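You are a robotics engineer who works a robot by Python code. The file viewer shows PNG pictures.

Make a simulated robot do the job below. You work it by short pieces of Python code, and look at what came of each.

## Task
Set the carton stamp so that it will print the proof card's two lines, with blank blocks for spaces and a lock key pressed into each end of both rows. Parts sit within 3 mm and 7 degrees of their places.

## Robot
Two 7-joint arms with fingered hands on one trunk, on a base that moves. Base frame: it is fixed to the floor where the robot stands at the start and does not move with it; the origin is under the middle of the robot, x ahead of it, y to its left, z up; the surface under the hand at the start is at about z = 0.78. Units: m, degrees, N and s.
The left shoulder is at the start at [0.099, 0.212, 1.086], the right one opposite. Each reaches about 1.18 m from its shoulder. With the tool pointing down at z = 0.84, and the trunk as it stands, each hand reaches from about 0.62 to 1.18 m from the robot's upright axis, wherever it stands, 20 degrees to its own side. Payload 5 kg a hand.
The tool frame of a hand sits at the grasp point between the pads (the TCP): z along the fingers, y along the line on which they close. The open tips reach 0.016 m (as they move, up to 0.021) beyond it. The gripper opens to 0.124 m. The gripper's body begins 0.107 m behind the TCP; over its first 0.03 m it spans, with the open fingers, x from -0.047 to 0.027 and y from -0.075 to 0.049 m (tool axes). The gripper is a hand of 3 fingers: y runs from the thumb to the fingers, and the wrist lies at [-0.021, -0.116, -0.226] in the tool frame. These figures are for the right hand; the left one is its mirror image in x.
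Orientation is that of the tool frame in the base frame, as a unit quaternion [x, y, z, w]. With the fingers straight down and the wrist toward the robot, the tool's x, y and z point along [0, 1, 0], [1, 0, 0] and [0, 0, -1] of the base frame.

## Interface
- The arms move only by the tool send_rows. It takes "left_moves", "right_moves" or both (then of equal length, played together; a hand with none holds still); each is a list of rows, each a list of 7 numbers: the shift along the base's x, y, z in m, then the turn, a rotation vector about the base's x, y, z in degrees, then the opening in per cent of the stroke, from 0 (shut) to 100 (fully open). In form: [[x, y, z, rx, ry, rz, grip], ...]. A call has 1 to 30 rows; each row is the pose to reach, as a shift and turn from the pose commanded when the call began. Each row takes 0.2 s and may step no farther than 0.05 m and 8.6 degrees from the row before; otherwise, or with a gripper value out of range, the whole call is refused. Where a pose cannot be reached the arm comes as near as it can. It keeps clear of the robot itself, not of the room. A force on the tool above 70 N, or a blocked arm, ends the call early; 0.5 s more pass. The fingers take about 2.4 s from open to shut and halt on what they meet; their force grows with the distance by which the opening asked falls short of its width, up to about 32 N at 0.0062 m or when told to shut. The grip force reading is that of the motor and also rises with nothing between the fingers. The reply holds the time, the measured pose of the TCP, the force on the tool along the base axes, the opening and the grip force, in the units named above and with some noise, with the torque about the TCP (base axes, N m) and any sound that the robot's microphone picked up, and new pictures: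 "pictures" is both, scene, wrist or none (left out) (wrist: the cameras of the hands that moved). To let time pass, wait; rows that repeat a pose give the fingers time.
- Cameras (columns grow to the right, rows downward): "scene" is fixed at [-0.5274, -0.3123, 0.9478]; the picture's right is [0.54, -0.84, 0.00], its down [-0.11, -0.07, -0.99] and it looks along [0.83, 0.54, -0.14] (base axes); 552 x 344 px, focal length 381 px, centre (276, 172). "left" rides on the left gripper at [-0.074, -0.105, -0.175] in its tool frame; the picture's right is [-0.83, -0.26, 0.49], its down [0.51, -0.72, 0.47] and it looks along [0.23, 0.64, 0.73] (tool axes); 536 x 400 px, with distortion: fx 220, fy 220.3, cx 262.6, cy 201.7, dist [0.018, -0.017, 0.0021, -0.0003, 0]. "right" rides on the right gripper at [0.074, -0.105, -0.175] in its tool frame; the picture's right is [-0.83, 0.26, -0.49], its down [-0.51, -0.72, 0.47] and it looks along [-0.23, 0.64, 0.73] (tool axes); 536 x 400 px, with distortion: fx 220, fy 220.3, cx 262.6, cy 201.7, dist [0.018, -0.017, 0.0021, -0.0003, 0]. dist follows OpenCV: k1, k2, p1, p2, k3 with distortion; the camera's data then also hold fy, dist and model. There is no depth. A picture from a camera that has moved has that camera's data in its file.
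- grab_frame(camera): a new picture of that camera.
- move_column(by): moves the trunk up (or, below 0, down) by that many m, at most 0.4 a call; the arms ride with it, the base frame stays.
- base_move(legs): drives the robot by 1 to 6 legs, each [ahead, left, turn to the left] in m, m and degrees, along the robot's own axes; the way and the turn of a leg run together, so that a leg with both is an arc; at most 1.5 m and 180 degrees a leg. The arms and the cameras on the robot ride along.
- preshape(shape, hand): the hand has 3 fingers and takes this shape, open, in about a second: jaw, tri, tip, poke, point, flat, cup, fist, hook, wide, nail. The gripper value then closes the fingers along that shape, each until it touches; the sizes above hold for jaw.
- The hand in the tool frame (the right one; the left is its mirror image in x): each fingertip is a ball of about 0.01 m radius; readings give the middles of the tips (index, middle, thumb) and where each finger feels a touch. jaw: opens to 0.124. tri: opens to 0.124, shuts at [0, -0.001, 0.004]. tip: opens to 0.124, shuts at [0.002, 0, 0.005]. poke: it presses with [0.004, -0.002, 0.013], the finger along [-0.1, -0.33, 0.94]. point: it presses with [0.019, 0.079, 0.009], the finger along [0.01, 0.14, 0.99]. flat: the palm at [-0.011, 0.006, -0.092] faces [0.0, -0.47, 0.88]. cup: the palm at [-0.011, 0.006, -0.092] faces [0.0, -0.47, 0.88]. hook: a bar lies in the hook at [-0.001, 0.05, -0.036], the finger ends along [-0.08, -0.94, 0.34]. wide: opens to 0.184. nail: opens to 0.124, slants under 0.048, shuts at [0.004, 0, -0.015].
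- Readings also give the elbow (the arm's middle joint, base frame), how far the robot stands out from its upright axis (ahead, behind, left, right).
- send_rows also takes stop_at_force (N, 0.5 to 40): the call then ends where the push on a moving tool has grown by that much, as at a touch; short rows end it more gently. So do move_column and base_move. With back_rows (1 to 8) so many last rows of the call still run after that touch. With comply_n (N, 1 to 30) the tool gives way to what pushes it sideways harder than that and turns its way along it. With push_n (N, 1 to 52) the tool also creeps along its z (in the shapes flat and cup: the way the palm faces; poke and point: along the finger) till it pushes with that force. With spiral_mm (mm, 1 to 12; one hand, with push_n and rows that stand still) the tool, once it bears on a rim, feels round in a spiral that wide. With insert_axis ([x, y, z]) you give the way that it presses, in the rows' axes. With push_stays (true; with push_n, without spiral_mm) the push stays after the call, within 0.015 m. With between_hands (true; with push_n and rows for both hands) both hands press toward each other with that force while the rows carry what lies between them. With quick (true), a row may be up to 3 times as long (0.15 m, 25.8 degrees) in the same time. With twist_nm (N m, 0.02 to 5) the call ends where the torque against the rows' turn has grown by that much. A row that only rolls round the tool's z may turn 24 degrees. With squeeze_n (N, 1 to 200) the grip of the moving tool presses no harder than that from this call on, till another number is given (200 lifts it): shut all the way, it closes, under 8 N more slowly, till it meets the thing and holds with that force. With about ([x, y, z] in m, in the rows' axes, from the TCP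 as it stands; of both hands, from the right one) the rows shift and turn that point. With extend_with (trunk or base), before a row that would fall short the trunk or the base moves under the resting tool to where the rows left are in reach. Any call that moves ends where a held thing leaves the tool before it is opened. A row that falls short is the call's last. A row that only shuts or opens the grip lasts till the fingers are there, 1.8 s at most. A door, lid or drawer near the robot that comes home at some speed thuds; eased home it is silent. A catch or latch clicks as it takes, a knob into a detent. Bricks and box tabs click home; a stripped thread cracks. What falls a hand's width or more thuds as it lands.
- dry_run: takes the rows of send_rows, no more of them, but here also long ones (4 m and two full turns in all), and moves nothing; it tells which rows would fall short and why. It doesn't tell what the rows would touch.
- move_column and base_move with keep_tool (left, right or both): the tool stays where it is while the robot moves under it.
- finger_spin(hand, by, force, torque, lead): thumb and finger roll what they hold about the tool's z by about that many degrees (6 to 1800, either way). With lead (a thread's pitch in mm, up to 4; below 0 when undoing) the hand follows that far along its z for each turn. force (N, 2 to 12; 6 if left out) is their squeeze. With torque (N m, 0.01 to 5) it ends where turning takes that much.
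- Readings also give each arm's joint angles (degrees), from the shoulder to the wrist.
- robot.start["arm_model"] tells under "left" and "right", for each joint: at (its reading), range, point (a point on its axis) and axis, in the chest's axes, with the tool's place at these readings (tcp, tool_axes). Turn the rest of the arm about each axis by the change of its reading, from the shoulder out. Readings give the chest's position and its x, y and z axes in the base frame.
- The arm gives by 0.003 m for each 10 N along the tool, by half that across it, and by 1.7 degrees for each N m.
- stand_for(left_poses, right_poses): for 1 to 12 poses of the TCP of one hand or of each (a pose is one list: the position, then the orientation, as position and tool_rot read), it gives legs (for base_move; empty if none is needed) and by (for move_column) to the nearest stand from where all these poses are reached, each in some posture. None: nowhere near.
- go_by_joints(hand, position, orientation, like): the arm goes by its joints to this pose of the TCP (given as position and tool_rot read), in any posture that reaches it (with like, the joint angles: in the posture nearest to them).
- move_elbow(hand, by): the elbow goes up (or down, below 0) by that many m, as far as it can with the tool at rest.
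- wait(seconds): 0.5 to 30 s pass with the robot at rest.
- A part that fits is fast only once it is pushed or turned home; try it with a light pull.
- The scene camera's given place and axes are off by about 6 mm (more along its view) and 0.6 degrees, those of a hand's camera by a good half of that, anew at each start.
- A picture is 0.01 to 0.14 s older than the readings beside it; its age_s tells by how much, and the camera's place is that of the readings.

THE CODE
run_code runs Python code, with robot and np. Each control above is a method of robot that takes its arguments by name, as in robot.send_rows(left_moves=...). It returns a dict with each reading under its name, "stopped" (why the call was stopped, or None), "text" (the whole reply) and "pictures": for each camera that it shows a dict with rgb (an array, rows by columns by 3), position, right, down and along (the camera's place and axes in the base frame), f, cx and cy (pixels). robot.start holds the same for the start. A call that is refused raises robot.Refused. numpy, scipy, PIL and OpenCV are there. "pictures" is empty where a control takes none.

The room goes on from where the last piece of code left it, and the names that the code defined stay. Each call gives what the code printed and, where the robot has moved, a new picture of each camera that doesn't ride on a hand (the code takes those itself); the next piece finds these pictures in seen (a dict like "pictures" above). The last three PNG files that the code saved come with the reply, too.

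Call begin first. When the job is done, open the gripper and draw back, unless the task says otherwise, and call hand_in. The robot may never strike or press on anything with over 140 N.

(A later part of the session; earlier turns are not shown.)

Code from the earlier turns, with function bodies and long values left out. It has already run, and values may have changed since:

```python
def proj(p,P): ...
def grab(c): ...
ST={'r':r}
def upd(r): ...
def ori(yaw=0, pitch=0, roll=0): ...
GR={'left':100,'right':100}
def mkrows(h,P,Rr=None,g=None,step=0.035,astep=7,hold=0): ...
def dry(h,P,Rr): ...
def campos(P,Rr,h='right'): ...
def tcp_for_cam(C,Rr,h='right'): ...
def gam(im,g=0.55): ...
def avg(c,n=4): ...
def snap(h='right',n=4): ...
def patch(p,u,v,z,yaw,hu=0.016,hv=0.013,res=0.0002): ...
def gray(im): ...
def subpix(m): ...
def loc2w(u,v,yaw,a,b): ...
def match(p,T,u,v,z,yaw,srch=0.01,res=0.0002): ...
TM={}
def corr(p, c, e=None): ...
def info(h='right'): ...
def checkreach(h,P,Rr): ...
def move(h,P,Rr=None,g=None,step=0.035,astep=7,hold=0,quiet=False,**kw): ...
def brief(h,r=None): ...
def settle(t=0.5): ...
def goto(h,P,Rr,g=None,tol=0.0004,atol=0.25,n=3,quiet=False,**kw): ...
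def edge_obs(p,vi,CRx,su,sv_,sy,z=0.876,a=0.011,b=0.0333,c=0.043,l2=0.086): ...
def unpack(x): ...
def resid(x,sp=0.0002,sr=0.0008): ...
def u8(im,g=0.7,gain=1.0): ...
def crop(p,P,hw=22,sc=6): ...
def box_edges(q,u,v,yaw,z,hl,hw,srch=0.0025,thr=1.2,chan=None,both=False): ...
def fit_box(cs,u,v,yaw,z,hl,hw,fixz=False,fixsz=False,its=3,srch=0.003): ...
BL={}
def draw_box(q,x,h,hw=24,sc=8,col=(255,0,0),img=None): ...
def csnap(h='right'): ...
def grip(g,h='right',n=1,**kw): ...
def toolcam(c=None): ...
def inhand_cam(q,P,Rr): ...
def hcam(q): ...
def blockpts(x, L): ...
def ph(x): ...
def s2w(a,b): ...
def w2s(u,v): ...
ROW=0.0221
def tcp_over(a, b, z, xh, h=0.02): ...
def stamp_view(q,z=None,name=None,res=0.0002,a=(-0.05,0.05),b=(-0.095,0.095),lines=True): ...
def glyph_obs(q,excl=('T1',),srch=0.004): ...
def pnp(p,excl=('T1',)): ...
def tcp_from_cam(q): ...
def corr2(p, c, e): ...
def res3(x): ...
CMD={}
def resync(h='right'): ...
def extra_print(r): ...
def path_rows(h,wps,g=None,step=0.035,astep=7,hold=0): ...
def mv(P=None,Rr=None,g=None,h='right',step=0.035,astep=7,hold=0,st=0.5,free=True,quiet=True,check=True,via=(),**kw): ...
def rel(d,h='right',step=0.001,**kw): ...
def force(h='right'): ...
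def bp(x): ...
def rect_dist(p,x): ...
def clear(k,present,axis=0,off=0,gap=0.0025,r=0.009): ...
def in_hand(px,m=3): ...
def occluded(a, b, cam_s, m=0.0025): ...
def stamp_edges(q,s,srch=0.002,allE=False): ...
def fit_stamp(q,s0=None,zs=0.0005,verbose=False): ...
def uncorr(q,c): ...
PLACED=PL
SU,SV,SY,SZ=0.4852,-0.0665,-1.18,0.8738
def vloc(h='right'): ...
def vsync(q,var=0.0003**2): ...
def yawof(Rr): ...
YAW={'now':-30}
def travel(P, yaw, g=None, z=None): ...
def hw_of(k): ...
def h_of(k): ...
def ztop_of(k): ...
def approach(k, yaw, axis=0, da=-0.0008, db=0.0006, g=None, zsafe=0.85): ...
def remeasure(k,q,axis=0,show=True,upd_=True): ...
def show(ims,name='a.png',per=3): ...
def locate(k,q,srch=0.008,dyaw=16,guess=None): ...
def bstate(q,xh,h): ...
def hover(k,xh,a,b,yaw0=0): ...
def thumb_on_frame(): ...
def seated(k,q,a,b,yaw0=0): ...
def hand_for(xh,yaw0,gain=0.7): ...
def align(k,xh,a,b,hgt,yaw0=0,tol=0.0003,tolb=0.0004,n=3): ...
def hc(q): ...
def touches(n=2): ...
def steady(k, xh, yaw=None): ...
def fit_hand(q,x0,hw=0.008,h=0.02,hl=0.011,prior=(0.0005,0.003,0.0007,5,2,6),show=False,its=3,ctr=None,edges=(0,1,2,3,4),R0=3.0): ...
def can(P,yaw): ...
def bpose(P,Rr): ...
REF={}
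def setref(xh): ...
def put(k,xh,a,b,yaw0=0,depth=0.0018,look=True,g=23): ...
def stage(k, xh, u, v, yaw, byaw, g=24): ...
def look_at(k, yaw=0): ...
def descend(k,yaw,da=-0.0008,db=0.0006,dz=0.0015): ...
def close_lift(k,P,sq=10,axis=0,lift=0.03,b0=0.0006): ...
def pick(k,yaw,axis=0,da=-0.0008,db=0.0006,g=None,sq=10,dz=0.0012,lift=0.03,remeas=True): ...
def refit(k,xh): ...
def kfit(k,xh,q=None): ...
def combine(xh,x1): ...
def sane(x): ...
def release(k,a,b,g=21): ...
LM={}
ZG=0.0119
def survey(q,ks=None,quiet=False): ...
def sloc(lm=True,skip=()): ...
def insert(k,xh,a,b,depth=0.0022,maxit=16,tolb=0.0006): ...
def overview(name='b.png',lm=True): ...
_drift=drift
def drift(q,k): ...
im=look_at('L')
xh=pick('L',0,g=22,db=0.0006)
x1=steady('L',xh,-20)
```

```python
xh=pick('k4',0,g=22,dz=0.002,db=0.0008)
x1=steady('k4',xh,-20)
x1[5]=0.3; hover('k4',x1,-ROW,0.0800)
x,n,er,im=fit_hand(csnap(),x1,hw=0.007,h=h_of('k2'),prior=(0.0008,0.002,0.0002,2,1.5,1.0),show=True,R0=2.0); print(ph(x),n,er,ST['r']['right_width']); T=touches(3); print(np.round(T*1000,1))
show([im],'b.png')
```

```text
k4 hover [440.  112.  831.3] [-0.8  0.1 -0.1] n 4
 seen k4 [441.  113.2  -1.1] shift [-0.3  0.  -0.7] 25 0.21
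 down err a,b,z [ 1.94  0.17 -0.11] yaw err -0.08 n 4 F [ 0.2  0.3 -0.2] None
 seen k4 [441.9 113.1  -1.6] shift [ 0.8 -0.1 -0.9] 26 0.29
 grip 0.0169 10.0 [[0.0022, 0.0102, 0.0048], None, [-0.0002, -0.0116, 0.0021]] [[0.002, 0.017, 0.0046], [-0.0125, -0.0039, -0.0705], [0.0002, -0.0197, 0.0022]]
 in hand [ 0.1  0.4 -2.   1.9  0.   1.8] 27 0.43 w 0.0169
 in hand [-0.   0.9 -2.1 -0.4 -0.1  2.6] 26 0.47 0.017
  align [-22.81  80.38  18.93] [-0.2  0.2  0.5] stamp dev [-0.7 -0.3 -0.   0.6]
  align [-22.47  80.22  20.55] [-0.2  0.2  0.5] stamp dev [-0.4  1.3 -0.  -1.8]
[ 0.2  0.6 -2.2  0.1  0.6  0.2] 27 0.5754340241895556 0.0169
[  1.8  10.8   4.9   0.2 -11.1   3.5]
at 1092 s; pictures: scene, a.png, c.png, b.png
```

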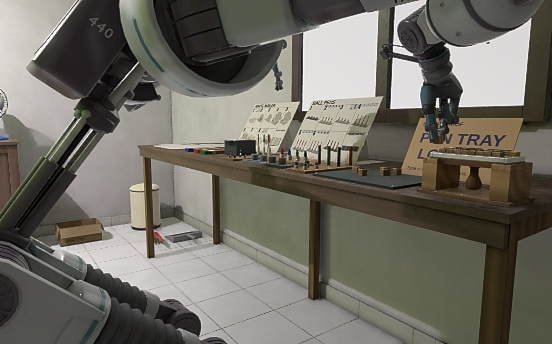

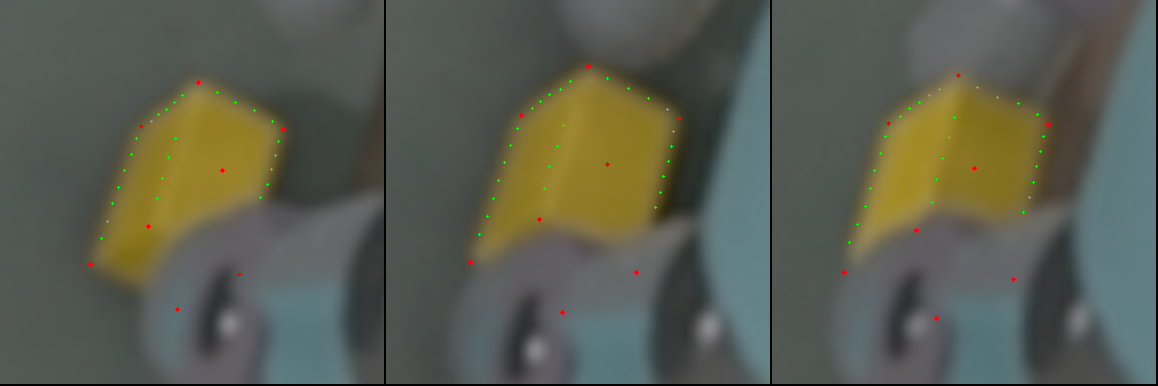

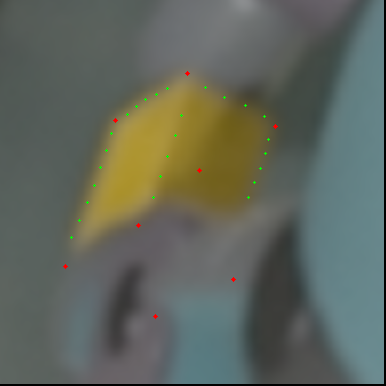

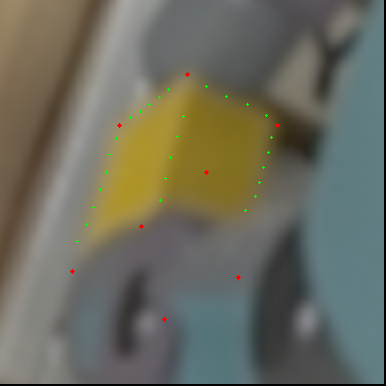

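```python
xh=np.array([0.0001,0.0008,-0.0021,0.3,0.2,0.2])
NEAR=['L','O','T2','b2','2','5','4','7']
q,B,e=align('k4',xh,-ROW,0.0800,0.0028,n=2); print(ST['nlm'])
LMnear={k:LM.pop(k) for k in NEAR if k in LM and k!='L' and k!='O'}
for i in range(8):
    d=max(-0.0025 if B[1]>0.0735 else -0.0012,0.0692-B[1])
    rel([*loc2w(0,0,SY,0.5*(-ROW-B[0]),d),0.5*(0.0026-B[2])],step=0.0007,free=False)
    if B[1]<0.0735: LM.pop('O',None); LM.pop('L',None)
    q=sloc(); B,e=bstate(q,xh,h_of('k4')); print(np.round(B*1000,2),np.round(force(),1),ST['r']['right_width'],ST['nlm'],np.round((ST['sfit']-[SU,SV,SY,SZ])*[1000,1000,1,1000],1))
    if B[1]<0.0697 or force()[1]>1.5: break
PLACED.update({k:(-ROW,-0.0577+0.016*i) for i,k in enumerate(NEAR)})
x,n,er,im=fit_hand(q,xh,hw=0.007,h=h_of('k2'),prior=(0.0008,0.002,0.0002,2,1.5,2.5),show=True,R0=2.0); print(ph(x),n,er)
show([im,stamp_view(q)])
```

```text
align [-22.46  79.95  20.46] [0.6 0.5 0.4] stamp dev [-0.4  1.4 -0.  -1.6]
  align [-21.8   78.36   1.24] [0.6 0.  0. ] stamp dev [ 0.3 -0.1  0.   0.9]
  align [-22.06  80.23   3.85] [0.5 0.  0.1] stamp dev [0.6 0.3 0.  0.4]
(2, 5)
[-22.36  78.54   3.72] [-0.5  0.1 -0.2] 0.017 (2, 5) [0.9 0.6 0.  0.3]
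[-22.05  75.64   2.99] [-0.3  0.  -0.3] 0.0169 (2, 4) [ 0.3 -0.3  0.   0.7]
[-22.67  73.79   2.4 ] [0.1 0.3 0.2] 0.0169 (2, 5) [-0.  -0.4  0.   0.8]
[-21.92  70.32   1.54] [ 0.1 -0.2  0. ] 0.0169 (2, 6) [-0.5 -0.1 -0.   0.3]
[-21.69  69.61   2.18] [0.  0.2 0.4] 0.0169 (0, 6) [ 1.  -0.1  0.   0.5]
[ 0.3  0.4 -2.1 -0.   1.2  2.7] 27 0.4628031825035274
at 1102 s; pictures: scene, a.png
```

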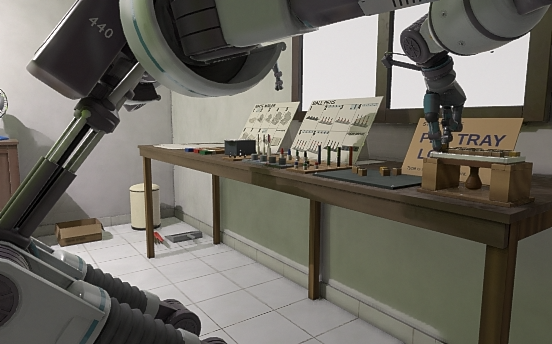

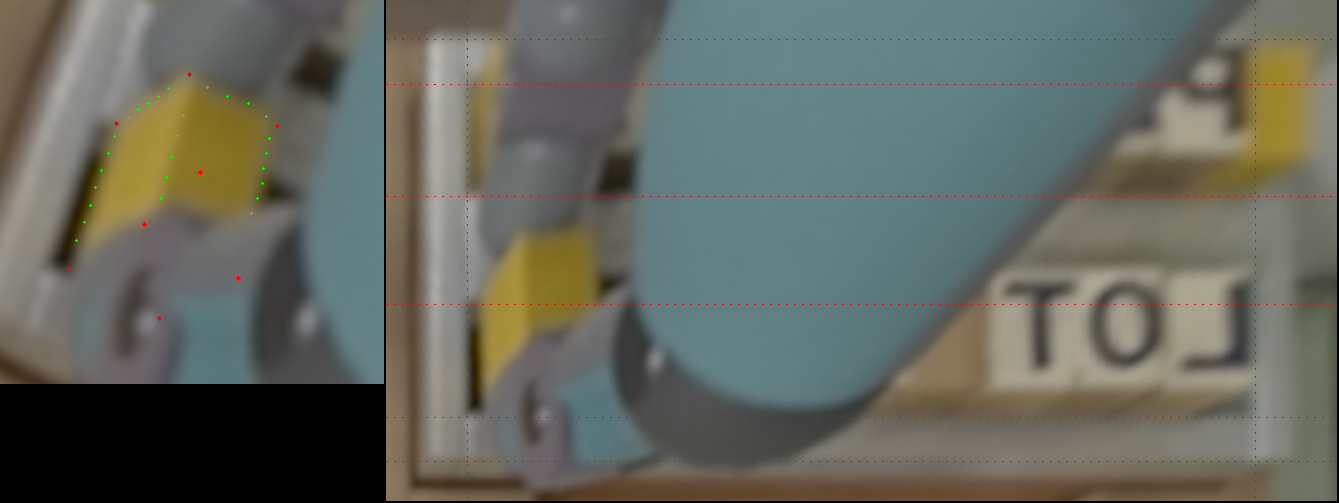

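```python
rel([*loc2w(0,0,SY,0,-0.0007),0],free=False); q=sloc(); B,e=bstate(q,xh,h_of('k4')); print(np.round(B*1000,2),np.round(force(),1))
for k,a_old in [('T2',-0.0227),('O',-0.0225),('L',-0.0221)]:
    w=s2w(*PLACED[k]); u,v,s=match(q,TM[k],w[0],w[1],SZ+ZG,SY,0.004); ab=w2s(u,v); print(k,np.round(ab*1000,2),round(s,2))
    if s>0.88: LM[k]=np.array([*s2w(a_old,ab[1]),SZ+ZG])
q,B,e=align('k4',xh,-ROW,0.0707,0.0018,n=3,tolb=0.0004); print(ST['nlm'])
ims=[stamp_view(q,res=0.00008,a=(-0.045,0),b=(0.045,0.09))]
ok,q,B=insert('k4',xh,-ROW,0.0707,depth=0.002,maxit=12,tolb=0.0004); print(ok)
ims.append(stamp_view(q,res=0.00008,a=(-0.045,0),b=(0.045,0.09))); show(ims)
```

```text
[-22.47  70.05   3.8 ] [-0.2 -0.2  0.1]
T2 [-22.03 -24.98] 0.96
O [-22.07 -41.36] 0.95
L [-21.71 -57.74] 0.96
  align [-22.7   69.84   3.62] [ 0.6 -0.   0.1] stamp dev [0.5 0.1 0.  0.5]
  align [-21.65  69.68   1.63] [0.6 0.  0. ] stamp dev [ 0.3  0.1  0.  -0.1]
  align [-22.34  70.09   1.5 ] [0.6 0.  0.1] stamp dev [ 0.4 -0.2 -0.   0.3]
  align [-22.34  70.09   1.53] [0.6 0.  0.1] stamp dev [ 0.4 -0.2 -0.   0.2]
(2, 5)
  ins [-22.35  70.1    1.6 ] [0.6 0.  0.1] F [-0.1  0.  -0. ] tip shift 0 0 0.0169 (2, 4)
  ins [-21.59  70.97   0.6 ] [ 0.5 -0.   0.1] F [-0.1  0.1 -0.1] tip shift 0 0 0.0169 (2, 5)
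  ins [-21.64  70.94   0.62] [ 0.5 -0.   0.1] F [0.1 0.2 0.2] tip shift 0 0 0.0169 (2, 5)
  ins [-22.24  71.09  -1.03] [ 0.5 -0.1  0. ] F [ 0.3  0.1 -0. ] tip shift 0 0 0.0169 (2, 4)
  ins [-22.21  71.09  -1.07] [ 0.5 -0.   0. ] F [-0.1  0.1  0.2] tip shift 0 0 0.0169 (2, 5)
  ins [-22.78  70.01  -2.17] [0.6 0.  0.1] F [ 0.1 -0.2  0.1] tip shift 0 0 0.0169 (2, 4)
True
at 1111 s; pictures: scene, a.png
```

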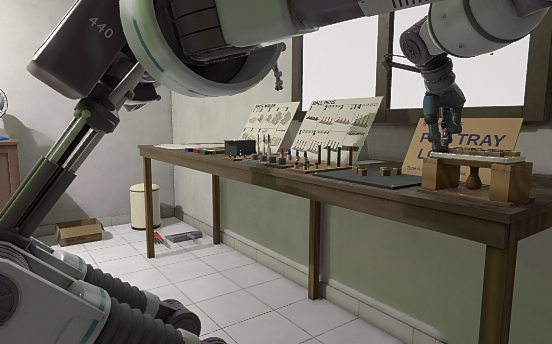

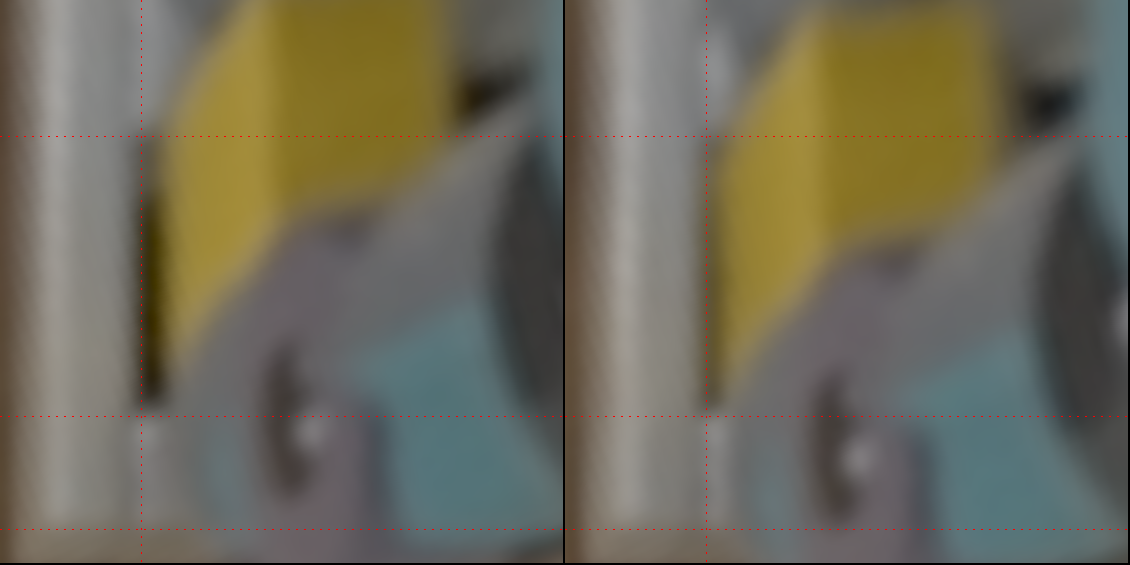

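```python
ok,q,B=insert('k4',xh,-ROW,0.0709,depth=0.0045,maxit=6,tolb=0.0005); print(ok)
if force()[2]>1.5: rel([0,0,0.0005],free=False)
qa=release('k4',-ROW,B[1]); show([hc(q),hc(qa)])
for k in NEAR: LM.pop(k,None)
q=overview()
```

```text
ins [-22.73  69.99  -2.15] [0.6 0.  0.1] F [-0.2  0.2 -0.1] tip shift 0 0 0.0169 (2, 4)
  ins [-22.12  70.85  -2.81] [ 0.6 -0.1  0.1] F [0.7 0.1 1.5] tip shift 2.2 -0.0 0.0169 (2, 4)
True
 released r t=1118.4 P=[465.4   6.1 892.7] ypr=[-1.  -0.3  0.1] F=[0.3 0.2 0.4] w=0.0252 gf=0.1 None
  dev [ 0.9  0.6 -0.  -0.8]
  survey T1(22.0,7.2|0.98) Y(22.1,54.4|0.95) R(22.5,22.6|0.98) A(21.8,38.9|0.98) P(21.9,-56.9|0.99) N(22.5,-24.9|0.99) E(22.5,-41.6|0.98) 4(-22.5,37.7|0.96) 5(-21.8,21.4|0.96) 2(-21.5,5.6|0.97) 7(-22.2,53.8|0.96) T2(-22.5,-25.6|0.98) O(-22.3,-41.8|0.98) L(-22.1,-57.8|0.98)
at 1123 s; pictures: scene, a.png, b.png
```

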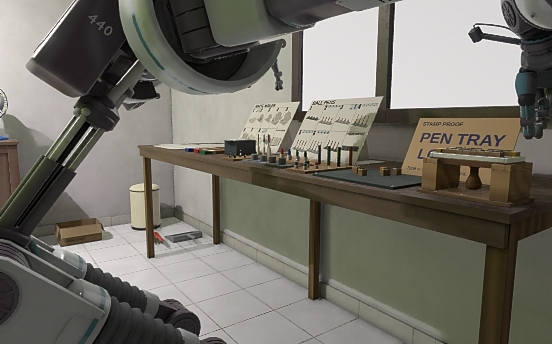

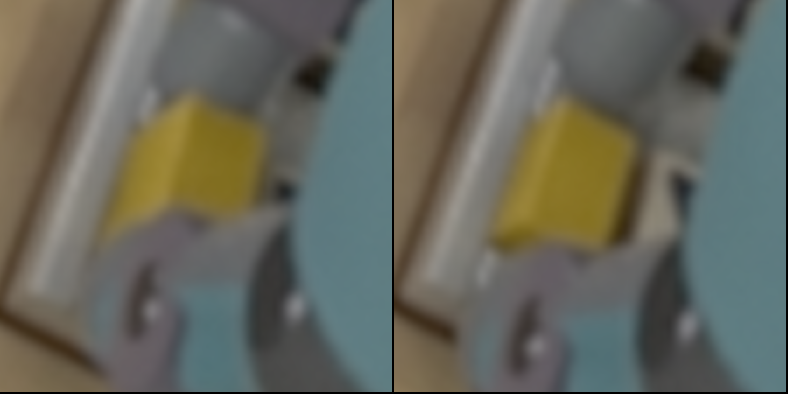

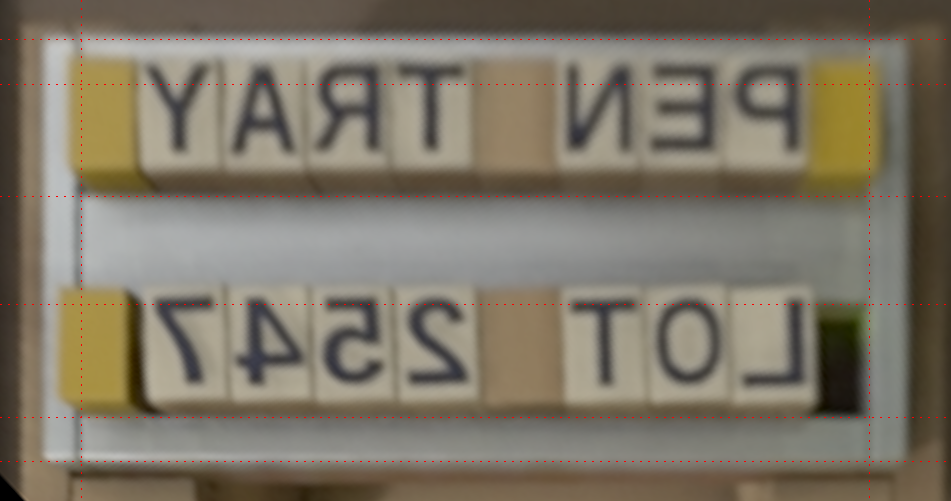

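```python
PLACED['k4']=(-ROW,0.072)
xh=pick('k1',-100,g=20,dz=0.002,db=0.0008,da=-0.0004)
x1=steady('k1',xh,-20)
x1[5]=0.3; hover('k1',x1,-ROW,-0.0758)
x,n,er,im=fit_hand(csnap(),x1,hw=0.007,h=h_of('k2'),prior=(0.0008,0.002,0.0002,2,1.5,1.0),show=True,R0=2.0); print(ph(x),n,er,ST['r']['right_width']); T=touches(3); print(np.round(T*1000,1))
show([im],'b.png')
```

```text
k1 hover [577.2 251.7 830.9] [-1.002e+02 -1.000e-01 -2.000e-01] n 1
 seen k1 [578.9 249.9  80. ] shift [-0.7 -0.7  0. ] 27 0.43
 down err a,b,z [-1.01  2.93  0.14] yaw err 0.06 n 0 F [-0.   0.1 -0.1] None
 seen k1 [581.8 251.7  79.1] shift [ 2.5  1.4 -0.9] 28 0.25
 grip 0.0191 10.1 [[0.0025, 0.0108, 0.0048], None, [0.0002, -0.0125, 0.0037]] [[0.003, 0.0167, 0.0053], [-0.0128, -0.0035, -0.0703], [-0.0005, -0.0201, 0.003]]
 in hand [-0.5 -0.1 -2.3  1.3 -0.7  1.3] 27 0.38 w 0.0191
 in hand [-0.7  0.1 -2.5  0.7 -0.8  1.9] 26 0.47 0.0192
  align [-21.22 -77.71  19.76] [ 0.1 -0.7  0. ] stamp dev [ 1.4 -0.7  0.   1.1]
  align [-22.08 -77.12  19.64] [ 0.  -0.6  0.1] stamp dev [ 1.3 -0.3 -0.  -0.1]
  align [-22.33 -75.79  20.48] [ 0.  -0.7  0.1] stamp dev [ 1.  -0.4 -0.   0.3]
[-0.6 -0.4 -2.5  0.2 -0.8  2. ] 27 0.5252872179363008 0.0191
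[  2.1  11.1   4.9  -0.1 -11.    2.6]
at 1146 s; pictures: scene, a.png, c.png, b.png
```

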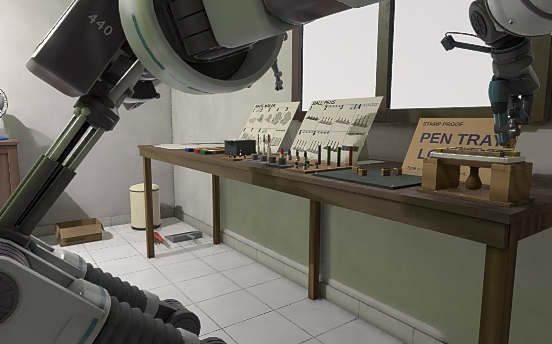

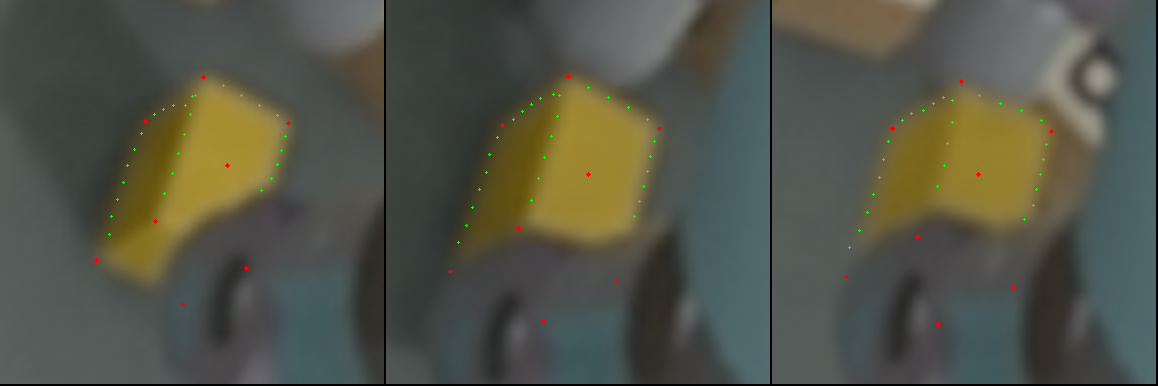

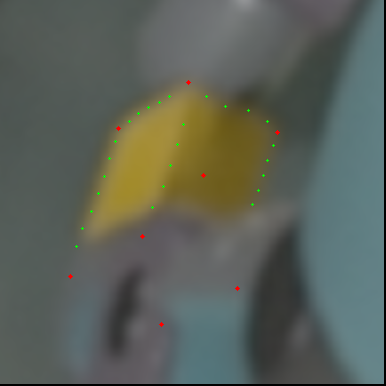

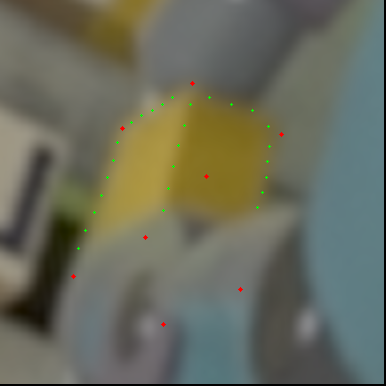

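```python
xh=np.array([-0.0003,0.0001,-0.0029,0.6,-0.5,0.4])
for k in NEAR: LM.pop(k,None)
q,B,e=align('k1',xh,-ROW,-0.0756,0.0025,n=2); print(ST['nlm'])
for i in range(9):
    d=min(0.002 if B[1]<-0.073 else 0.001,-0.0687-B[1])
    rel([*loc2w(0,0,SY,0.5*(-ROW-B[0]),d),0.5*(0.0022-B[2])],step=0.0007,free=False)
    q=sloc(); B,e=bstate(q,xh,h_of('k1')); print(np.round(B*1000,2),np.round(force(),1),ST['r']['right_width'],ST['nlm'])
    if B[1]>-0.0693 or force()[1]<-1.0: break
PLACED.update({k:(-ROW,-0.055+0.016*i) for i,k in enumerate(NEAR)}); survey(q,NEAR)
x,n,er,im=fit_hand(q,xh,hw=0.007,h=h_of('k2'),prior=(0.0008,0.002,0.0002,2,1.5,2.5),show=True,R0=2.0); print(ph(x),n,er)
show([im,stamp_view(q)])
```

```text
align [-22.1  -75.73  20.19] [-0.1 -0.4  0.2] stamp dev [ 1.1 -0.4 -0.   0.3]
  align [-22.11 -75.53   3.01] [-0.2 -0.5  0.2] stamp dev [ 0.9  0.  -0.   0.9]
(6, 6)
[-21.87 -73.92   3.  ] [-0.2  0.1  0.2] 0.0192 (6, 6)
[-23.26 -71.88   3.06] [-0.2 -0.5  0.3] 0.0192 (5, 6)
[-22.6  -71.09   3.07] [-0.  -0.  -0.2] 0.0192 (5, 6)
[-21.78 -70.33   2.84] [ 0.2 -0.2 -0.4] 0.0192 (5, 6)
[-21.98 -68.94   1.7 ] [-0.  -0.1 -0.3] 0.0192 (5, 6)
  survey T2(-22.4,-21.8|0.99) 2(-21.3,9.3|0.98) 5(-21.5,25.0|0.97) 4(-22.3,41.4|0.97) 7(-22.2,57.5|0.97)
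[-0.1  0.2 -2.9  1.8 -2.5 -9.2] 21 0.2501438820782462
at 1154 s; pictures: scene, a.png
```

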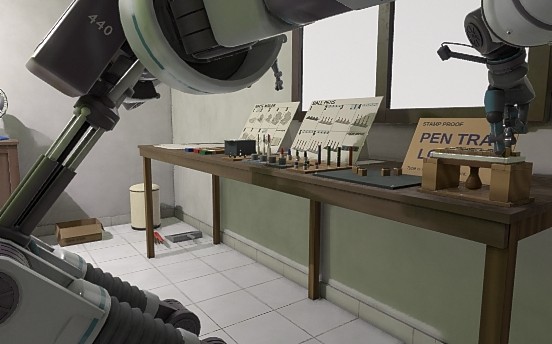

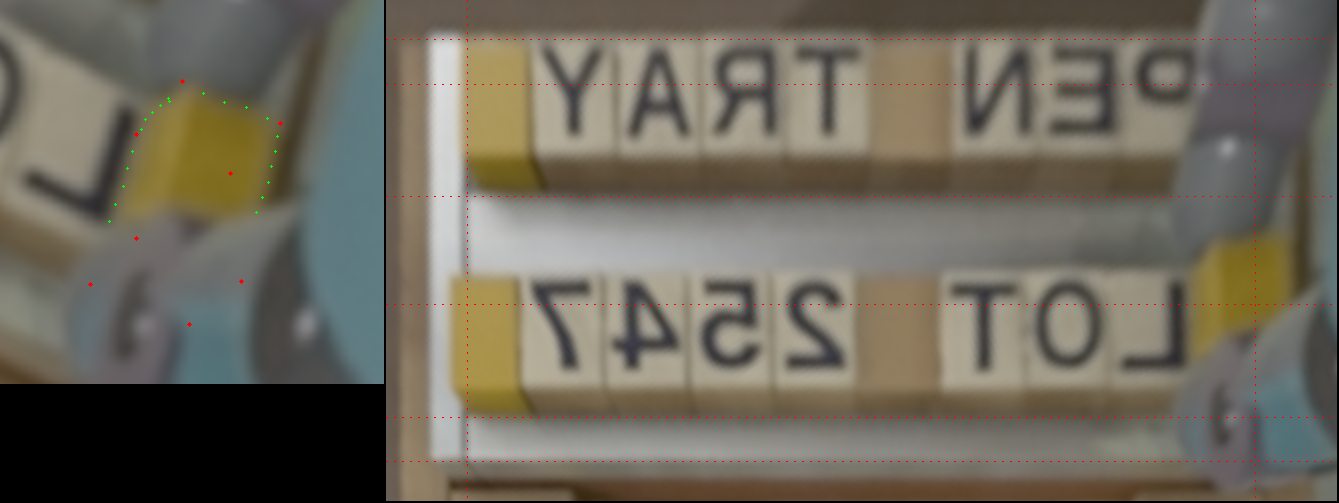

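```python
q,B,e=align('k1',xh,-ROW,-0.0706,0.0018,n=3,tolb=0.0004); print(ST['nlm'])
ok,q,B=insert('k1',xh,-ROW,-0.0706,depth=0.004,maxit=14,tolb=0.0005); print(ok)
ims=[hc(q)]
if ok:
    if force()[2]>1.5: rel([0,0,0.0005],free=False)
    qa=release('k1',-ROW,B[1]); ims.append(hc(qa))
    travel([0.50,-0.19,0.93],0); q=sloc(); survey(q); stamp_view(q,name='b.png')
show(ims)
```

```text
align [-22.   -68.94   1.72] [-0.  -0.3  0.2] stamp dev [ 1.1  0.8 -0.  -0.2]
  align [-21.68 -70.33   1.45] [-0.1 -0.4  0.2] stamp dev [ 0.8  1.3 -0.  -0.2]
  align [-21.69 -70.3    1.47] [-0.1 -0.4  0.2] stamp dev [ 0.8  1.3 -0.  -0.2]
  align [-22.38 -71.16   1.75] [-0.  -0.4  0.1] stamp dev [ 1.3  0.1 -0.   0.1]
(10, 6)
  ins [-22.35 -71.13   1.72] [-0.  -0.4  0.1] F [-0.2  0.5  0.1] tip shift 0 0 0.0192 (10, 6)
  ins [-22.47 -71.08   0.74] [-0.1 -0.3  0.1] F [-0.5 -0.1  0.2] tip shift 0 0 0.0192 (10, 6)
  ins [-22.48 -71.13   0.78] [-0.1 -0.3  0.1] F [-0.   0.2 -0.2] tip shift 0 0 0.0192 (10, 6)
  ins [-21.73 -69.82  -0.75] [-0.1 -0.4  0.2] F [-0.   0.1 -0.2] tip shift 0 0 0.0192 (10, 6)
  ins [-22.18 -70.63  -2.03] [-0.1 -0.3  0.2] F [-0.1 -0.2 -0.3] tip shift 0 0 0.0192 (10, 6)
  ins [-22.14 -70.6   -2.02] [-0.1 -0.3  0.2] F [-0.  -0.2 -0.1] tip shift 0 0 0.0192 (10, 6)
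  ins [-21.91 -69.81  -2.57] [-0.1 -0.4  0.2] F [-1.3 -0.2  0.7] tip shift 0 0 0.0192 (10, 6)
  ins [-21.66 -70.11  -3.41] [-0.1 -0.4  0.3] F [-1.9  0.3  2.7] tip shift 2.4 0.3 0.0194 (10, 6)
True
 released r t=1169.8 P=[ 463.4 -133.2  893.5] ypr=[-1.8 -0.2  0. ] F=[-0.7 -0.3  2. ] w=0.0224 gf=0.1 [[0.0057, 0.0242, 0.0173], None, None]
  survey T1(22.0,7.2|0.98) Y(22.2,54.4|0.96) R(22.5,22.6|0.98) A(21.8,38.9|0.98) P(22.0,-56.9|0.99) N(22.5,-24.9|0.99) E(22.6,-41.5|0.98) 4(-22.3,41.4|0.97) 5(-21.6,25.0|0.96) 2(-21.3,9.3|0.98) 7(-22.1,57.5|0.97) T2(-22.4,-22.0|0.98) O(-21.9,-38.2|0.98) L(-21.6,-54.2|0.99)
at 1173 s; pictures: scene, b.png, a.png
```

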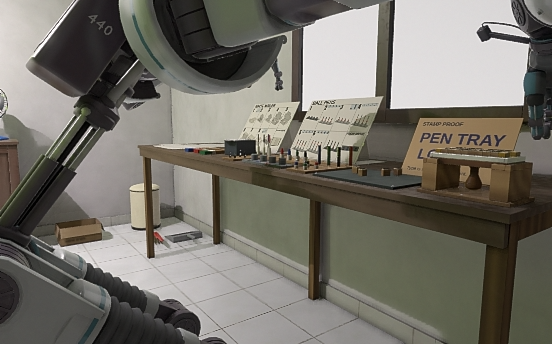

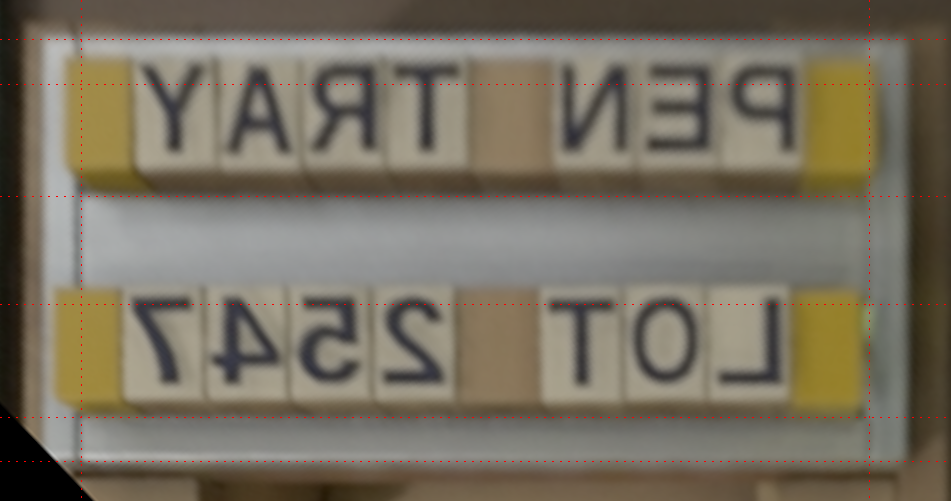

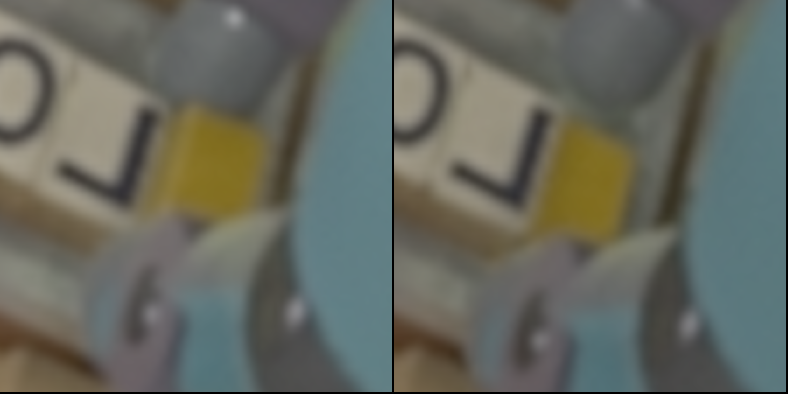

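```python
PLACED['k1']=(-ROW,-0.0695); PLACED['b2']=(-ROW,-0.0065)
def multiview():
    out=[]
    for P,y,pt in [([0.50,-0.19,0.93],0,25),([0.50,-0.19,0.925],0,0),([0.40,-0.12,0.93],-45,0),([0.40,-0.06,0.93],-90,15)]:
        if mv(P,ori(y,pt)): raise Exception('stopped')
        YAW['now']=y; out.append(sloc())
    mv([0.50,-0.12,0.94],ori(0)); YAW['now']=0
    return out
MV=multiview()
for i,q in enumerate(MV): print(np.round(q['position'],3))
ims=[stamp_view(q,z=SZ+0.0098,lines=False) for q in MV]
show(ims[:2],'a.png',per=1); show(ims[2:],'b.png',per=1)
for k in ['k2','k3','k1','k4','b1','b2']:
    a,b=PLACED[k]; x,n,m=fit_box(MV,*s2w(a,b),SY,SZ+0.0098,0.0111,hw_of(k)+0.0001,fixsz=True,srch=0.002)
    print(k,np.round(w2s(x[0],x[1])*1000,1),'yaw',round(x[2]-SY,1),'h',round((x[3]-SZ)*1000,1),n,round(m,2))
```

```text
[ 0.477 -0.112  1.136]
[ 0.391 -0.113  1.102]
[0.376 0.011 1.106]
[ 0.474 -0.     1.129]
k2 [ 21.2 -70.9] yaw 0.1 h 12.2 21 0.08
k3 [23.6 70.5] yaw -0.4 h 1.3 17 0.11
k1 [-22.7 -68.8] yaw 1.2 h 10.0 28 0.12
k4 [-22.3  71.8] yaw 0.1 h 12.5 23 0.05
b1 [20.8 -9.1] yaw 0.9 h 16.2 18 0.13
b2 [-22.   -7.7] yaw 1.3 h 9.9 17 0.06
at 1185 s; pictures: scene, a.png, b.png
```

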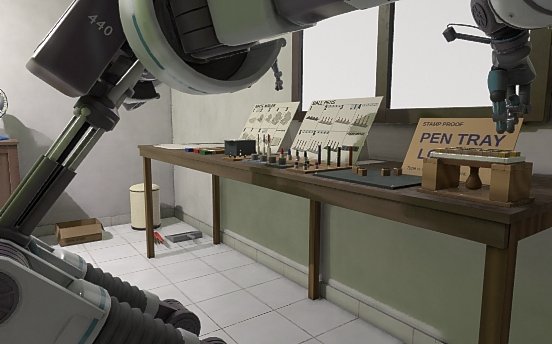

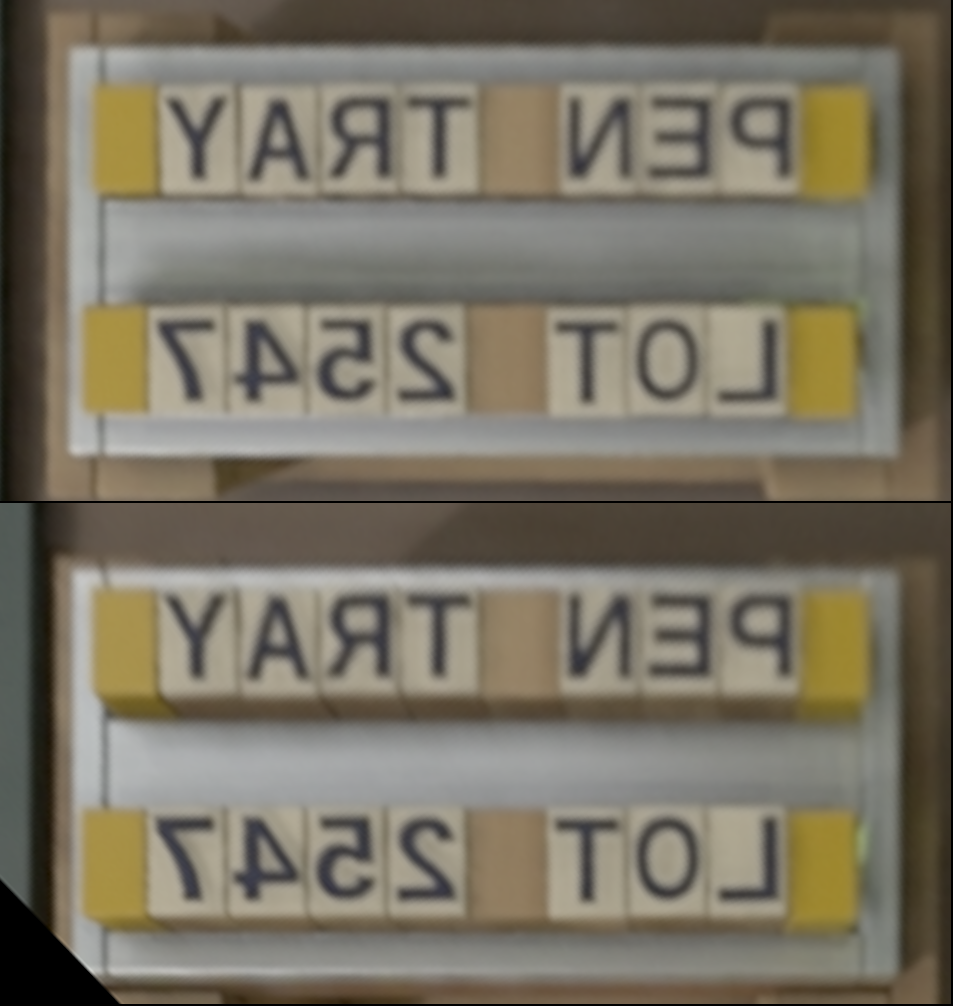

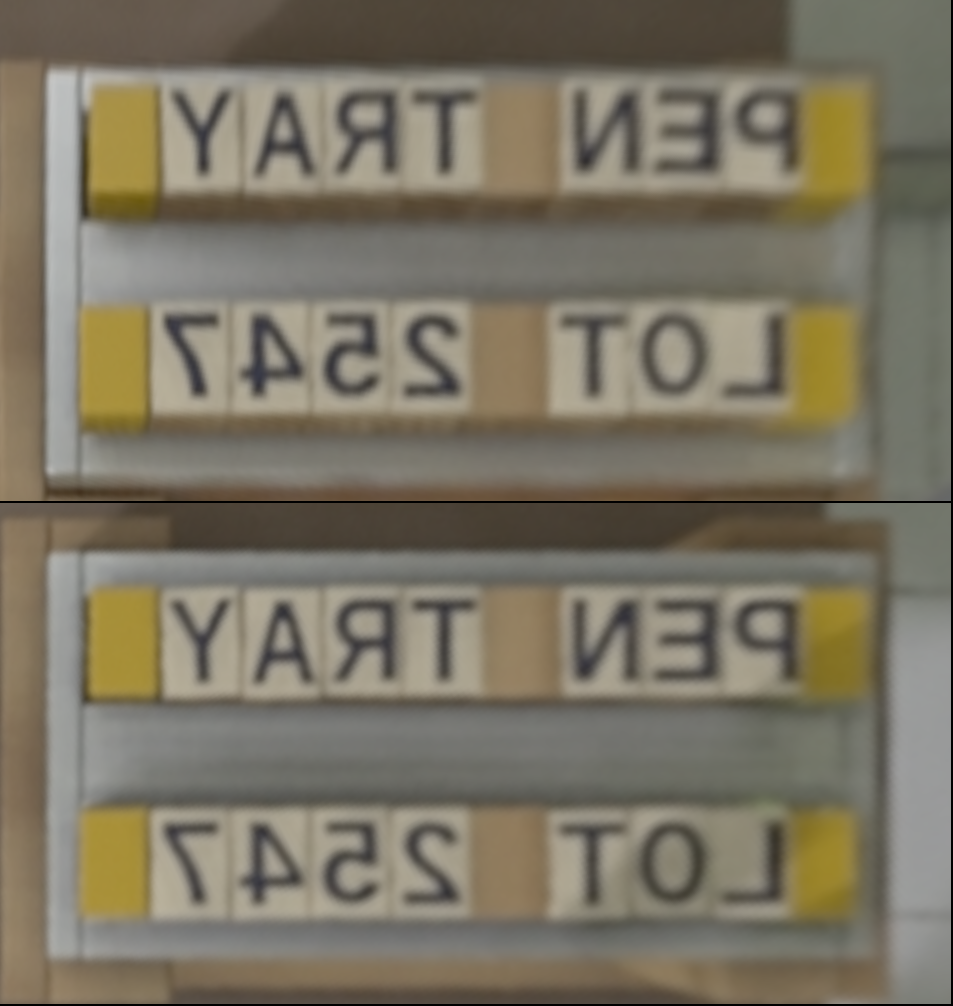

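```python
travel([0.49,0.18,0.90],0,z=0.94)
r=upd(robot.preshape(shape='poke',hand='right')); settle(); info(); print(r['text'].split('right_shape')[1][:300])
GR['right']=100
rel([0,0,-0.07],step=0.02); info()
q=csnap(); ims=[u8(crop(hcam(q),[0,0,-0.005],50,5))]
rel([0,0,-0.04],step=0.002,stop_at_force=2.5); 
rel([0,0,-0.001],free=False)
for i in range(3): settle(); print(brief('right'),ST['r'].get('right_touch'))
q,n=vloc(); print(tcp_from_cam(q)[0],n); ims.append(u8(crop(hcam(q),[0,0,-0.005],50,5)))
rel([0,0,0.03],step=0.01); show(ims)
```

```text
{'mean force': [0.21, 0.2, 0.05], 'ft_torque': [0.0, 0.02, 0.01], 'width': 0.0001, 'grasp_force': 0.1, 'fingertips': [[0.0041, 0.0026, 0.0045], [-0.0125, -0.0032, -0.0567], [0.0089, -0.005, -0.0499]], 'joint angles': [140.1, 41.7, -104.1, 122.6, -120.6, 76.0, -93.2], 'elbow': [0.1486, -0.3299, 1.1918]}
: poke
right_fingertips: [[0.0044, 0.0005, 0.0045], [-0.0132, -0.0037, -0.0502], [0.0199, 0.0028, -0.0427]]
right_joint angles: [140.1, 41.8, -104.1, 122.6, -120.6, 75.9, -93.2]
right_elbow: [0.1486, -0.3299, 1.1918]
trunk travel left (down, up): [-0.294, 0.269]
robot x, y, heading: [-0.1132, 0.3033
{'mean force': [-0.4, 0.35, -0.16], 'ft_torque': [0.0, -0.03, 0.0], 'width': 0.0001, 'grasp_force': 0.1, 'fingertips': [[0.0046, 0.0007, 0.0041], [-0.0125, -0.0032, -0.0567], [0.0089, -0.005, -0.0499]], 'joint angles': [134.5, 41.0, -107.1, 122.2, -128.3, 73.8, -89.8], 'elbow': [0.1606, -0.3315, 1.1566]}
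r t=1196.4 P=[489.8 181.1 802.4] ypr=[-0.1 -0.2  0. ] F=[0.  0.3 1.5] w=0.0001 gf=0.1 STOPPED stopped in row 16 (right hand): the force on the tool change
r t=1198.1 P=[489.3 180.1 803. ] ypr=[-0.1 -0.3  0.1] F=[0.2 0.6 3.8] w=0.0001 gf=0.1 [[0.0071, 0.0047, 0.0144], None, None]
r t=1198.6 P=[490.4 180.7 802.2] ypr=[-0.1 -0.2  0. ] F=[-0.2 -0.1  1.9] w=0.0001 gf=0.1 [[0.0078, 0.0032, 0.0148], None, None]
r t=1199.1 P=[490.6 180.7 802. ] ypr=[-0.1 -0.2 -0.1] F=[-0.1  0.2  1.5] w=0.0001 gf=0.1 [[0.0094, 0.0014, 0.0139], None, None]
[0.48887014 0.17775552 0.80092609] 4
at 1201 s; pictures: scene, a.png
```

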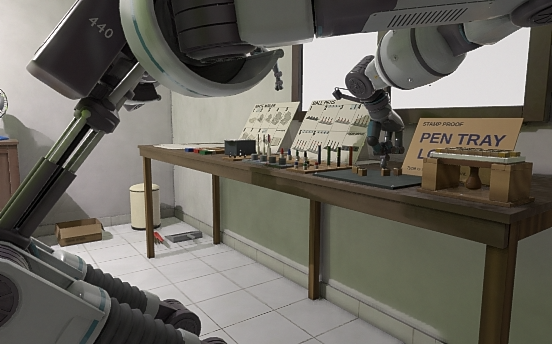

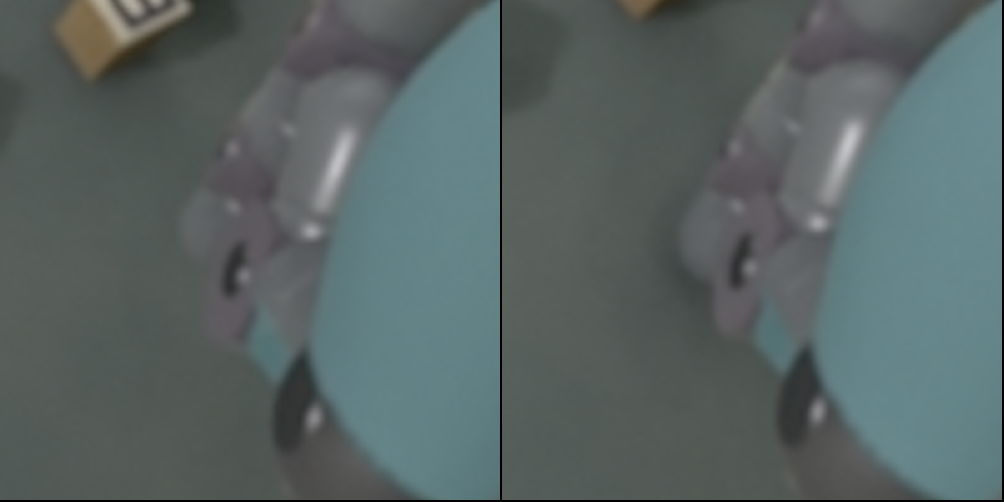

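```python
FAR=['P','E','N','b1','T1','R','A','Y']
def rowshift(q,ks,ref):
    d=[]
    for k in ks:
        if k not in ref: continue
        X=ref[k]; px=proj(q,X)
        if not(15<px[0]<520 and 15<px[1]<385) or in_hand(px,12): continue
        u,v,s=match(q,TM[k],*X,SY,0.004)
        if s>0.85: d.append(w2s(u,v)[1]-w2s(X[0],X[1])[1])
    return np.round(np.array(d)*1000,2)
def tcp_s(q):
    P,H=tcp_from_cam(q); return np.array([*w2s(P[0],P[1]),P[2]-SZ])
def go_s(a,b,hz,yaw0,skip=(),n=2,**kw):
    T=np.array([*s2w(a,b),SZ+hz])
    for i in range(n):
        q=sloc(skip=skip); vsync(q,0.0002**2); P=CMD['right'][0]; d=T-P
        if np.abs(d).max()<0.0005: return q
        d=np.where(np.abs(d)<0.0012,0.65*d,d-0.0004*np.sign(d))
        if mv(P+d,ori(SY+yaw0),step=0.004,free=False,**kw): raise Exception('touch')
    return sloc(skip=skip)
LM0={k:v.copy() for k,v in LM.items()}; print(list(LM0))
travel([*s2w(0.021,-0.0975),SZ+0.04],SY,z=0.93)
q=go_s(0.021,-0.0975,0.022,0,stop_at_force=3); q=go_s(0.021,-0.0965,0.0165,0,stop_at_force=3); print(np.round(tcp_s(q)*1000,1),rowshift(q,FAR,LM0),force())
for i in range(14):
    t=tcp_s(q); rel([*loc2w(0,0,SY,0.4*(0.021-t[0]),0.0006),0.4*(0.0165-t[2])],free=False)
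    q=sloc(skip=FAR); d=rowshift(q,FAR,LM0); print(np.round(tcp_s(q)*1000,1),d,np.round(force(),1),ST['r'].get('right_touch'),ST['nlm'])
    if np.median(d)>0.7 or abs(force()[1])>2: break
show([hc(q),stamp_view(q,z=SZ+0.0098,lines=False)])
```

```text
['T1', 'Y', 'R', 'A', 'P', 'N', 'E', 'T2', '2', '5', '4', '7', 'O', 'L']
[ 21.5 -96.7  16.4] [-0.06 -0.01  0.02 -0.02 -0.    0.01  0.06] [ 0.16921369 -0.17253036 -0.04      ]
[ 20.7 -96.1  17.4] [-0.01 -0.02  0.03  0.02  0.03  0.06  0.09] [ 0.1 -0.  -0.3] None (7, 5)
[ 20.7 -96.1  16.3] [-0.05  0.    0.02 -0.02  0.02  0.03  0.04] [-0.1  0.   0.1] None (7, 5)
[ 21.3 -95.3  17.5] [-0.    0.04  0.02  0.05  0.06  0.05] [-0.1 -0.5 -0.2] None (7, 5)
[ 20.4 -94.6  16.7] [-0.01  0.03  0.03  0.02  0.06  0.05] [-0.3  0.2  0.9] [[0.0076, 0.0055, 0.0148], None, None] (7, 5)
[ 20.5 -94.6  16.8] [-0.02  0.02  0.02  0.03  0.06  0.04] [ 0.4 -0.   0.5] [[0.0084, 0.0061, 0.0144], None, None] (7, 5)
[ 21.  -93.7  16.9] [0.55 0.58 0.54 0.53 0.55 0.26] [ 0.4 -0.1 -0.1] None (7, 5)
[ 20.1 -93.2  16.9] [1.07 1.12 1.08 1.06 1.09 0.76] [ 0.2 -0.1  0.5] None (7, 5)
at 1217 s; pictures: scene, a.png
```

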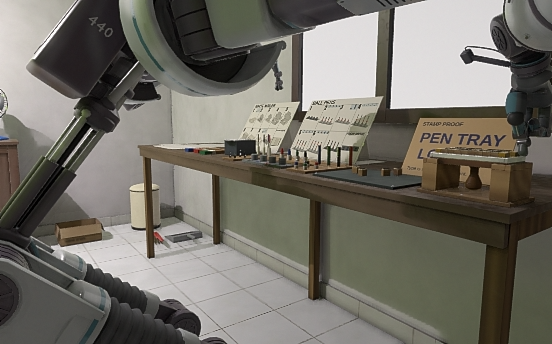

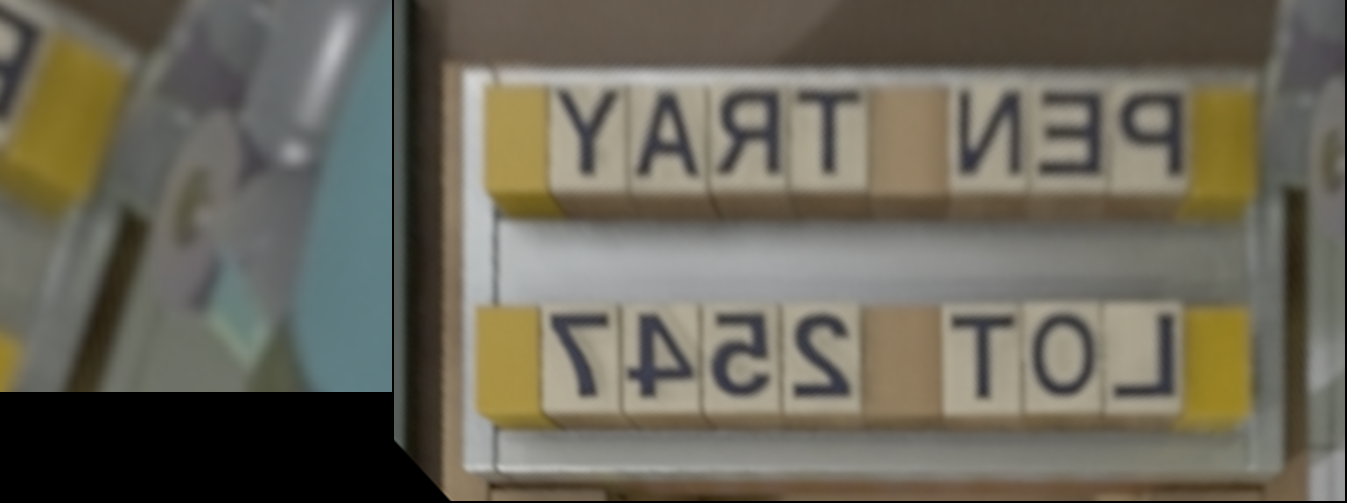

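```python
rel([0,-0.003,0],free=False,st=0); rel([0,0,0.03],step=0.01)
travel([0.50,-0.19,0.93],0); q=sloc(skip=FAR); survey(q,FAR); LM0={k:v.copy() for k,v in LM.items()}
travel([*s2w(-0.021,0.0975),SZ+0.04],SY-180,z=0.935)
q=go_s(-0.021,0.0975,0.023,-180,stop_at_force=3); q=go_s(-0.021,0.0965,0.0173,-180,stop_at_force=3); q=sloc(skip=NEAR); d0=rowshift(q,NEAR,LM0); print(np.round(tcp_s(q)*1000,1),d0,force())
for i in range(14):
    t=tcp_s(q); rel([*loc2w(0,0,SY,0.4*(-0.021-t[0]),-0.00055),0.4*(0.0173-t[2])],free=False)
    q=sloc(skip=NEAR); d=rowshift(q,NEAR,LM0); m=np.median(d)-np.median(d0); print(np.round(tcp_s(q)*1000,1),round(m,2),d,np.round(force(),1),ST['r'].get('right_touch'),ST['nlm'])
    if m<-0.9 or abs(force()[1])>2: break
show([hc(q),stamp_view(q,z=SZ+0.0098,lines=False)])
```

```text
survey P(21.7,-55.7|0.99) E(22.3,-40.4|0.98) N(22.3,-23.8|0.99) T1(22.0,8.3|0.97) R(22.5,23.7|0.99) A(21.8,40.0|0.98) Y(22.1,55.1|0.96)
[-20.7  97.   17.4] [ 0.17  0.06  0.06 -0.16 -0.08 -0.06  0.01] [-0.16835002  0.14091938 -0.3       ]
[-21.7  95.8  17.3] -0.02 [ 0.13  0.05  0.08 -0.12 -0.13 -0.08] [-0.2  0.1  0.1] None (7, 5)
[-21.7  95.9  17.2] -0.04 [ 0.13  0.05  0.08 -0.13 -0.14 -0.11] [ 0.1  0.1 -0.1] None (7, 5)
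[-21.4  94.4  17.4] 0.02 [ 0.13  0.07  0.09 -0.07 -0.14 -0.  ] [-0.3 -0.1  0. ] None (7, 5)
[-21.4  94.5  17.4] 0.01 [ 0.11  0.06  0.11 -0.08 -0.12 -0.02] [0.2 0.2 0.2] None (7, 5)
[-20.7  93.9  17.3] -0.21 [-0.05 -0.17 -0.11 -0.32 -0.36 -0.23] [-0.3 -0.   0.5] None (7, 5)
[-21.   93.2  17.7] -0.86 [-0.74 -0.83 -0.77 -0.94 -0.98 -0.86] [0.1 0.4 0.2] None (7, 5)
[-21.   93.2  17.6] -0.86 [-0.74 -0.83 -0.78 -0.95 -0.99 -0.87] [0.3 0.4 0.2] None (7, 5)
[-20.4  92.6  17.6] -1.4 [-1.27 -1.36 -1.29 -1.48 -1.54 -1.41] [-0.2  0.2  0.1] None (7, 5)
at 1241 s; pictures: scene, a.png
```

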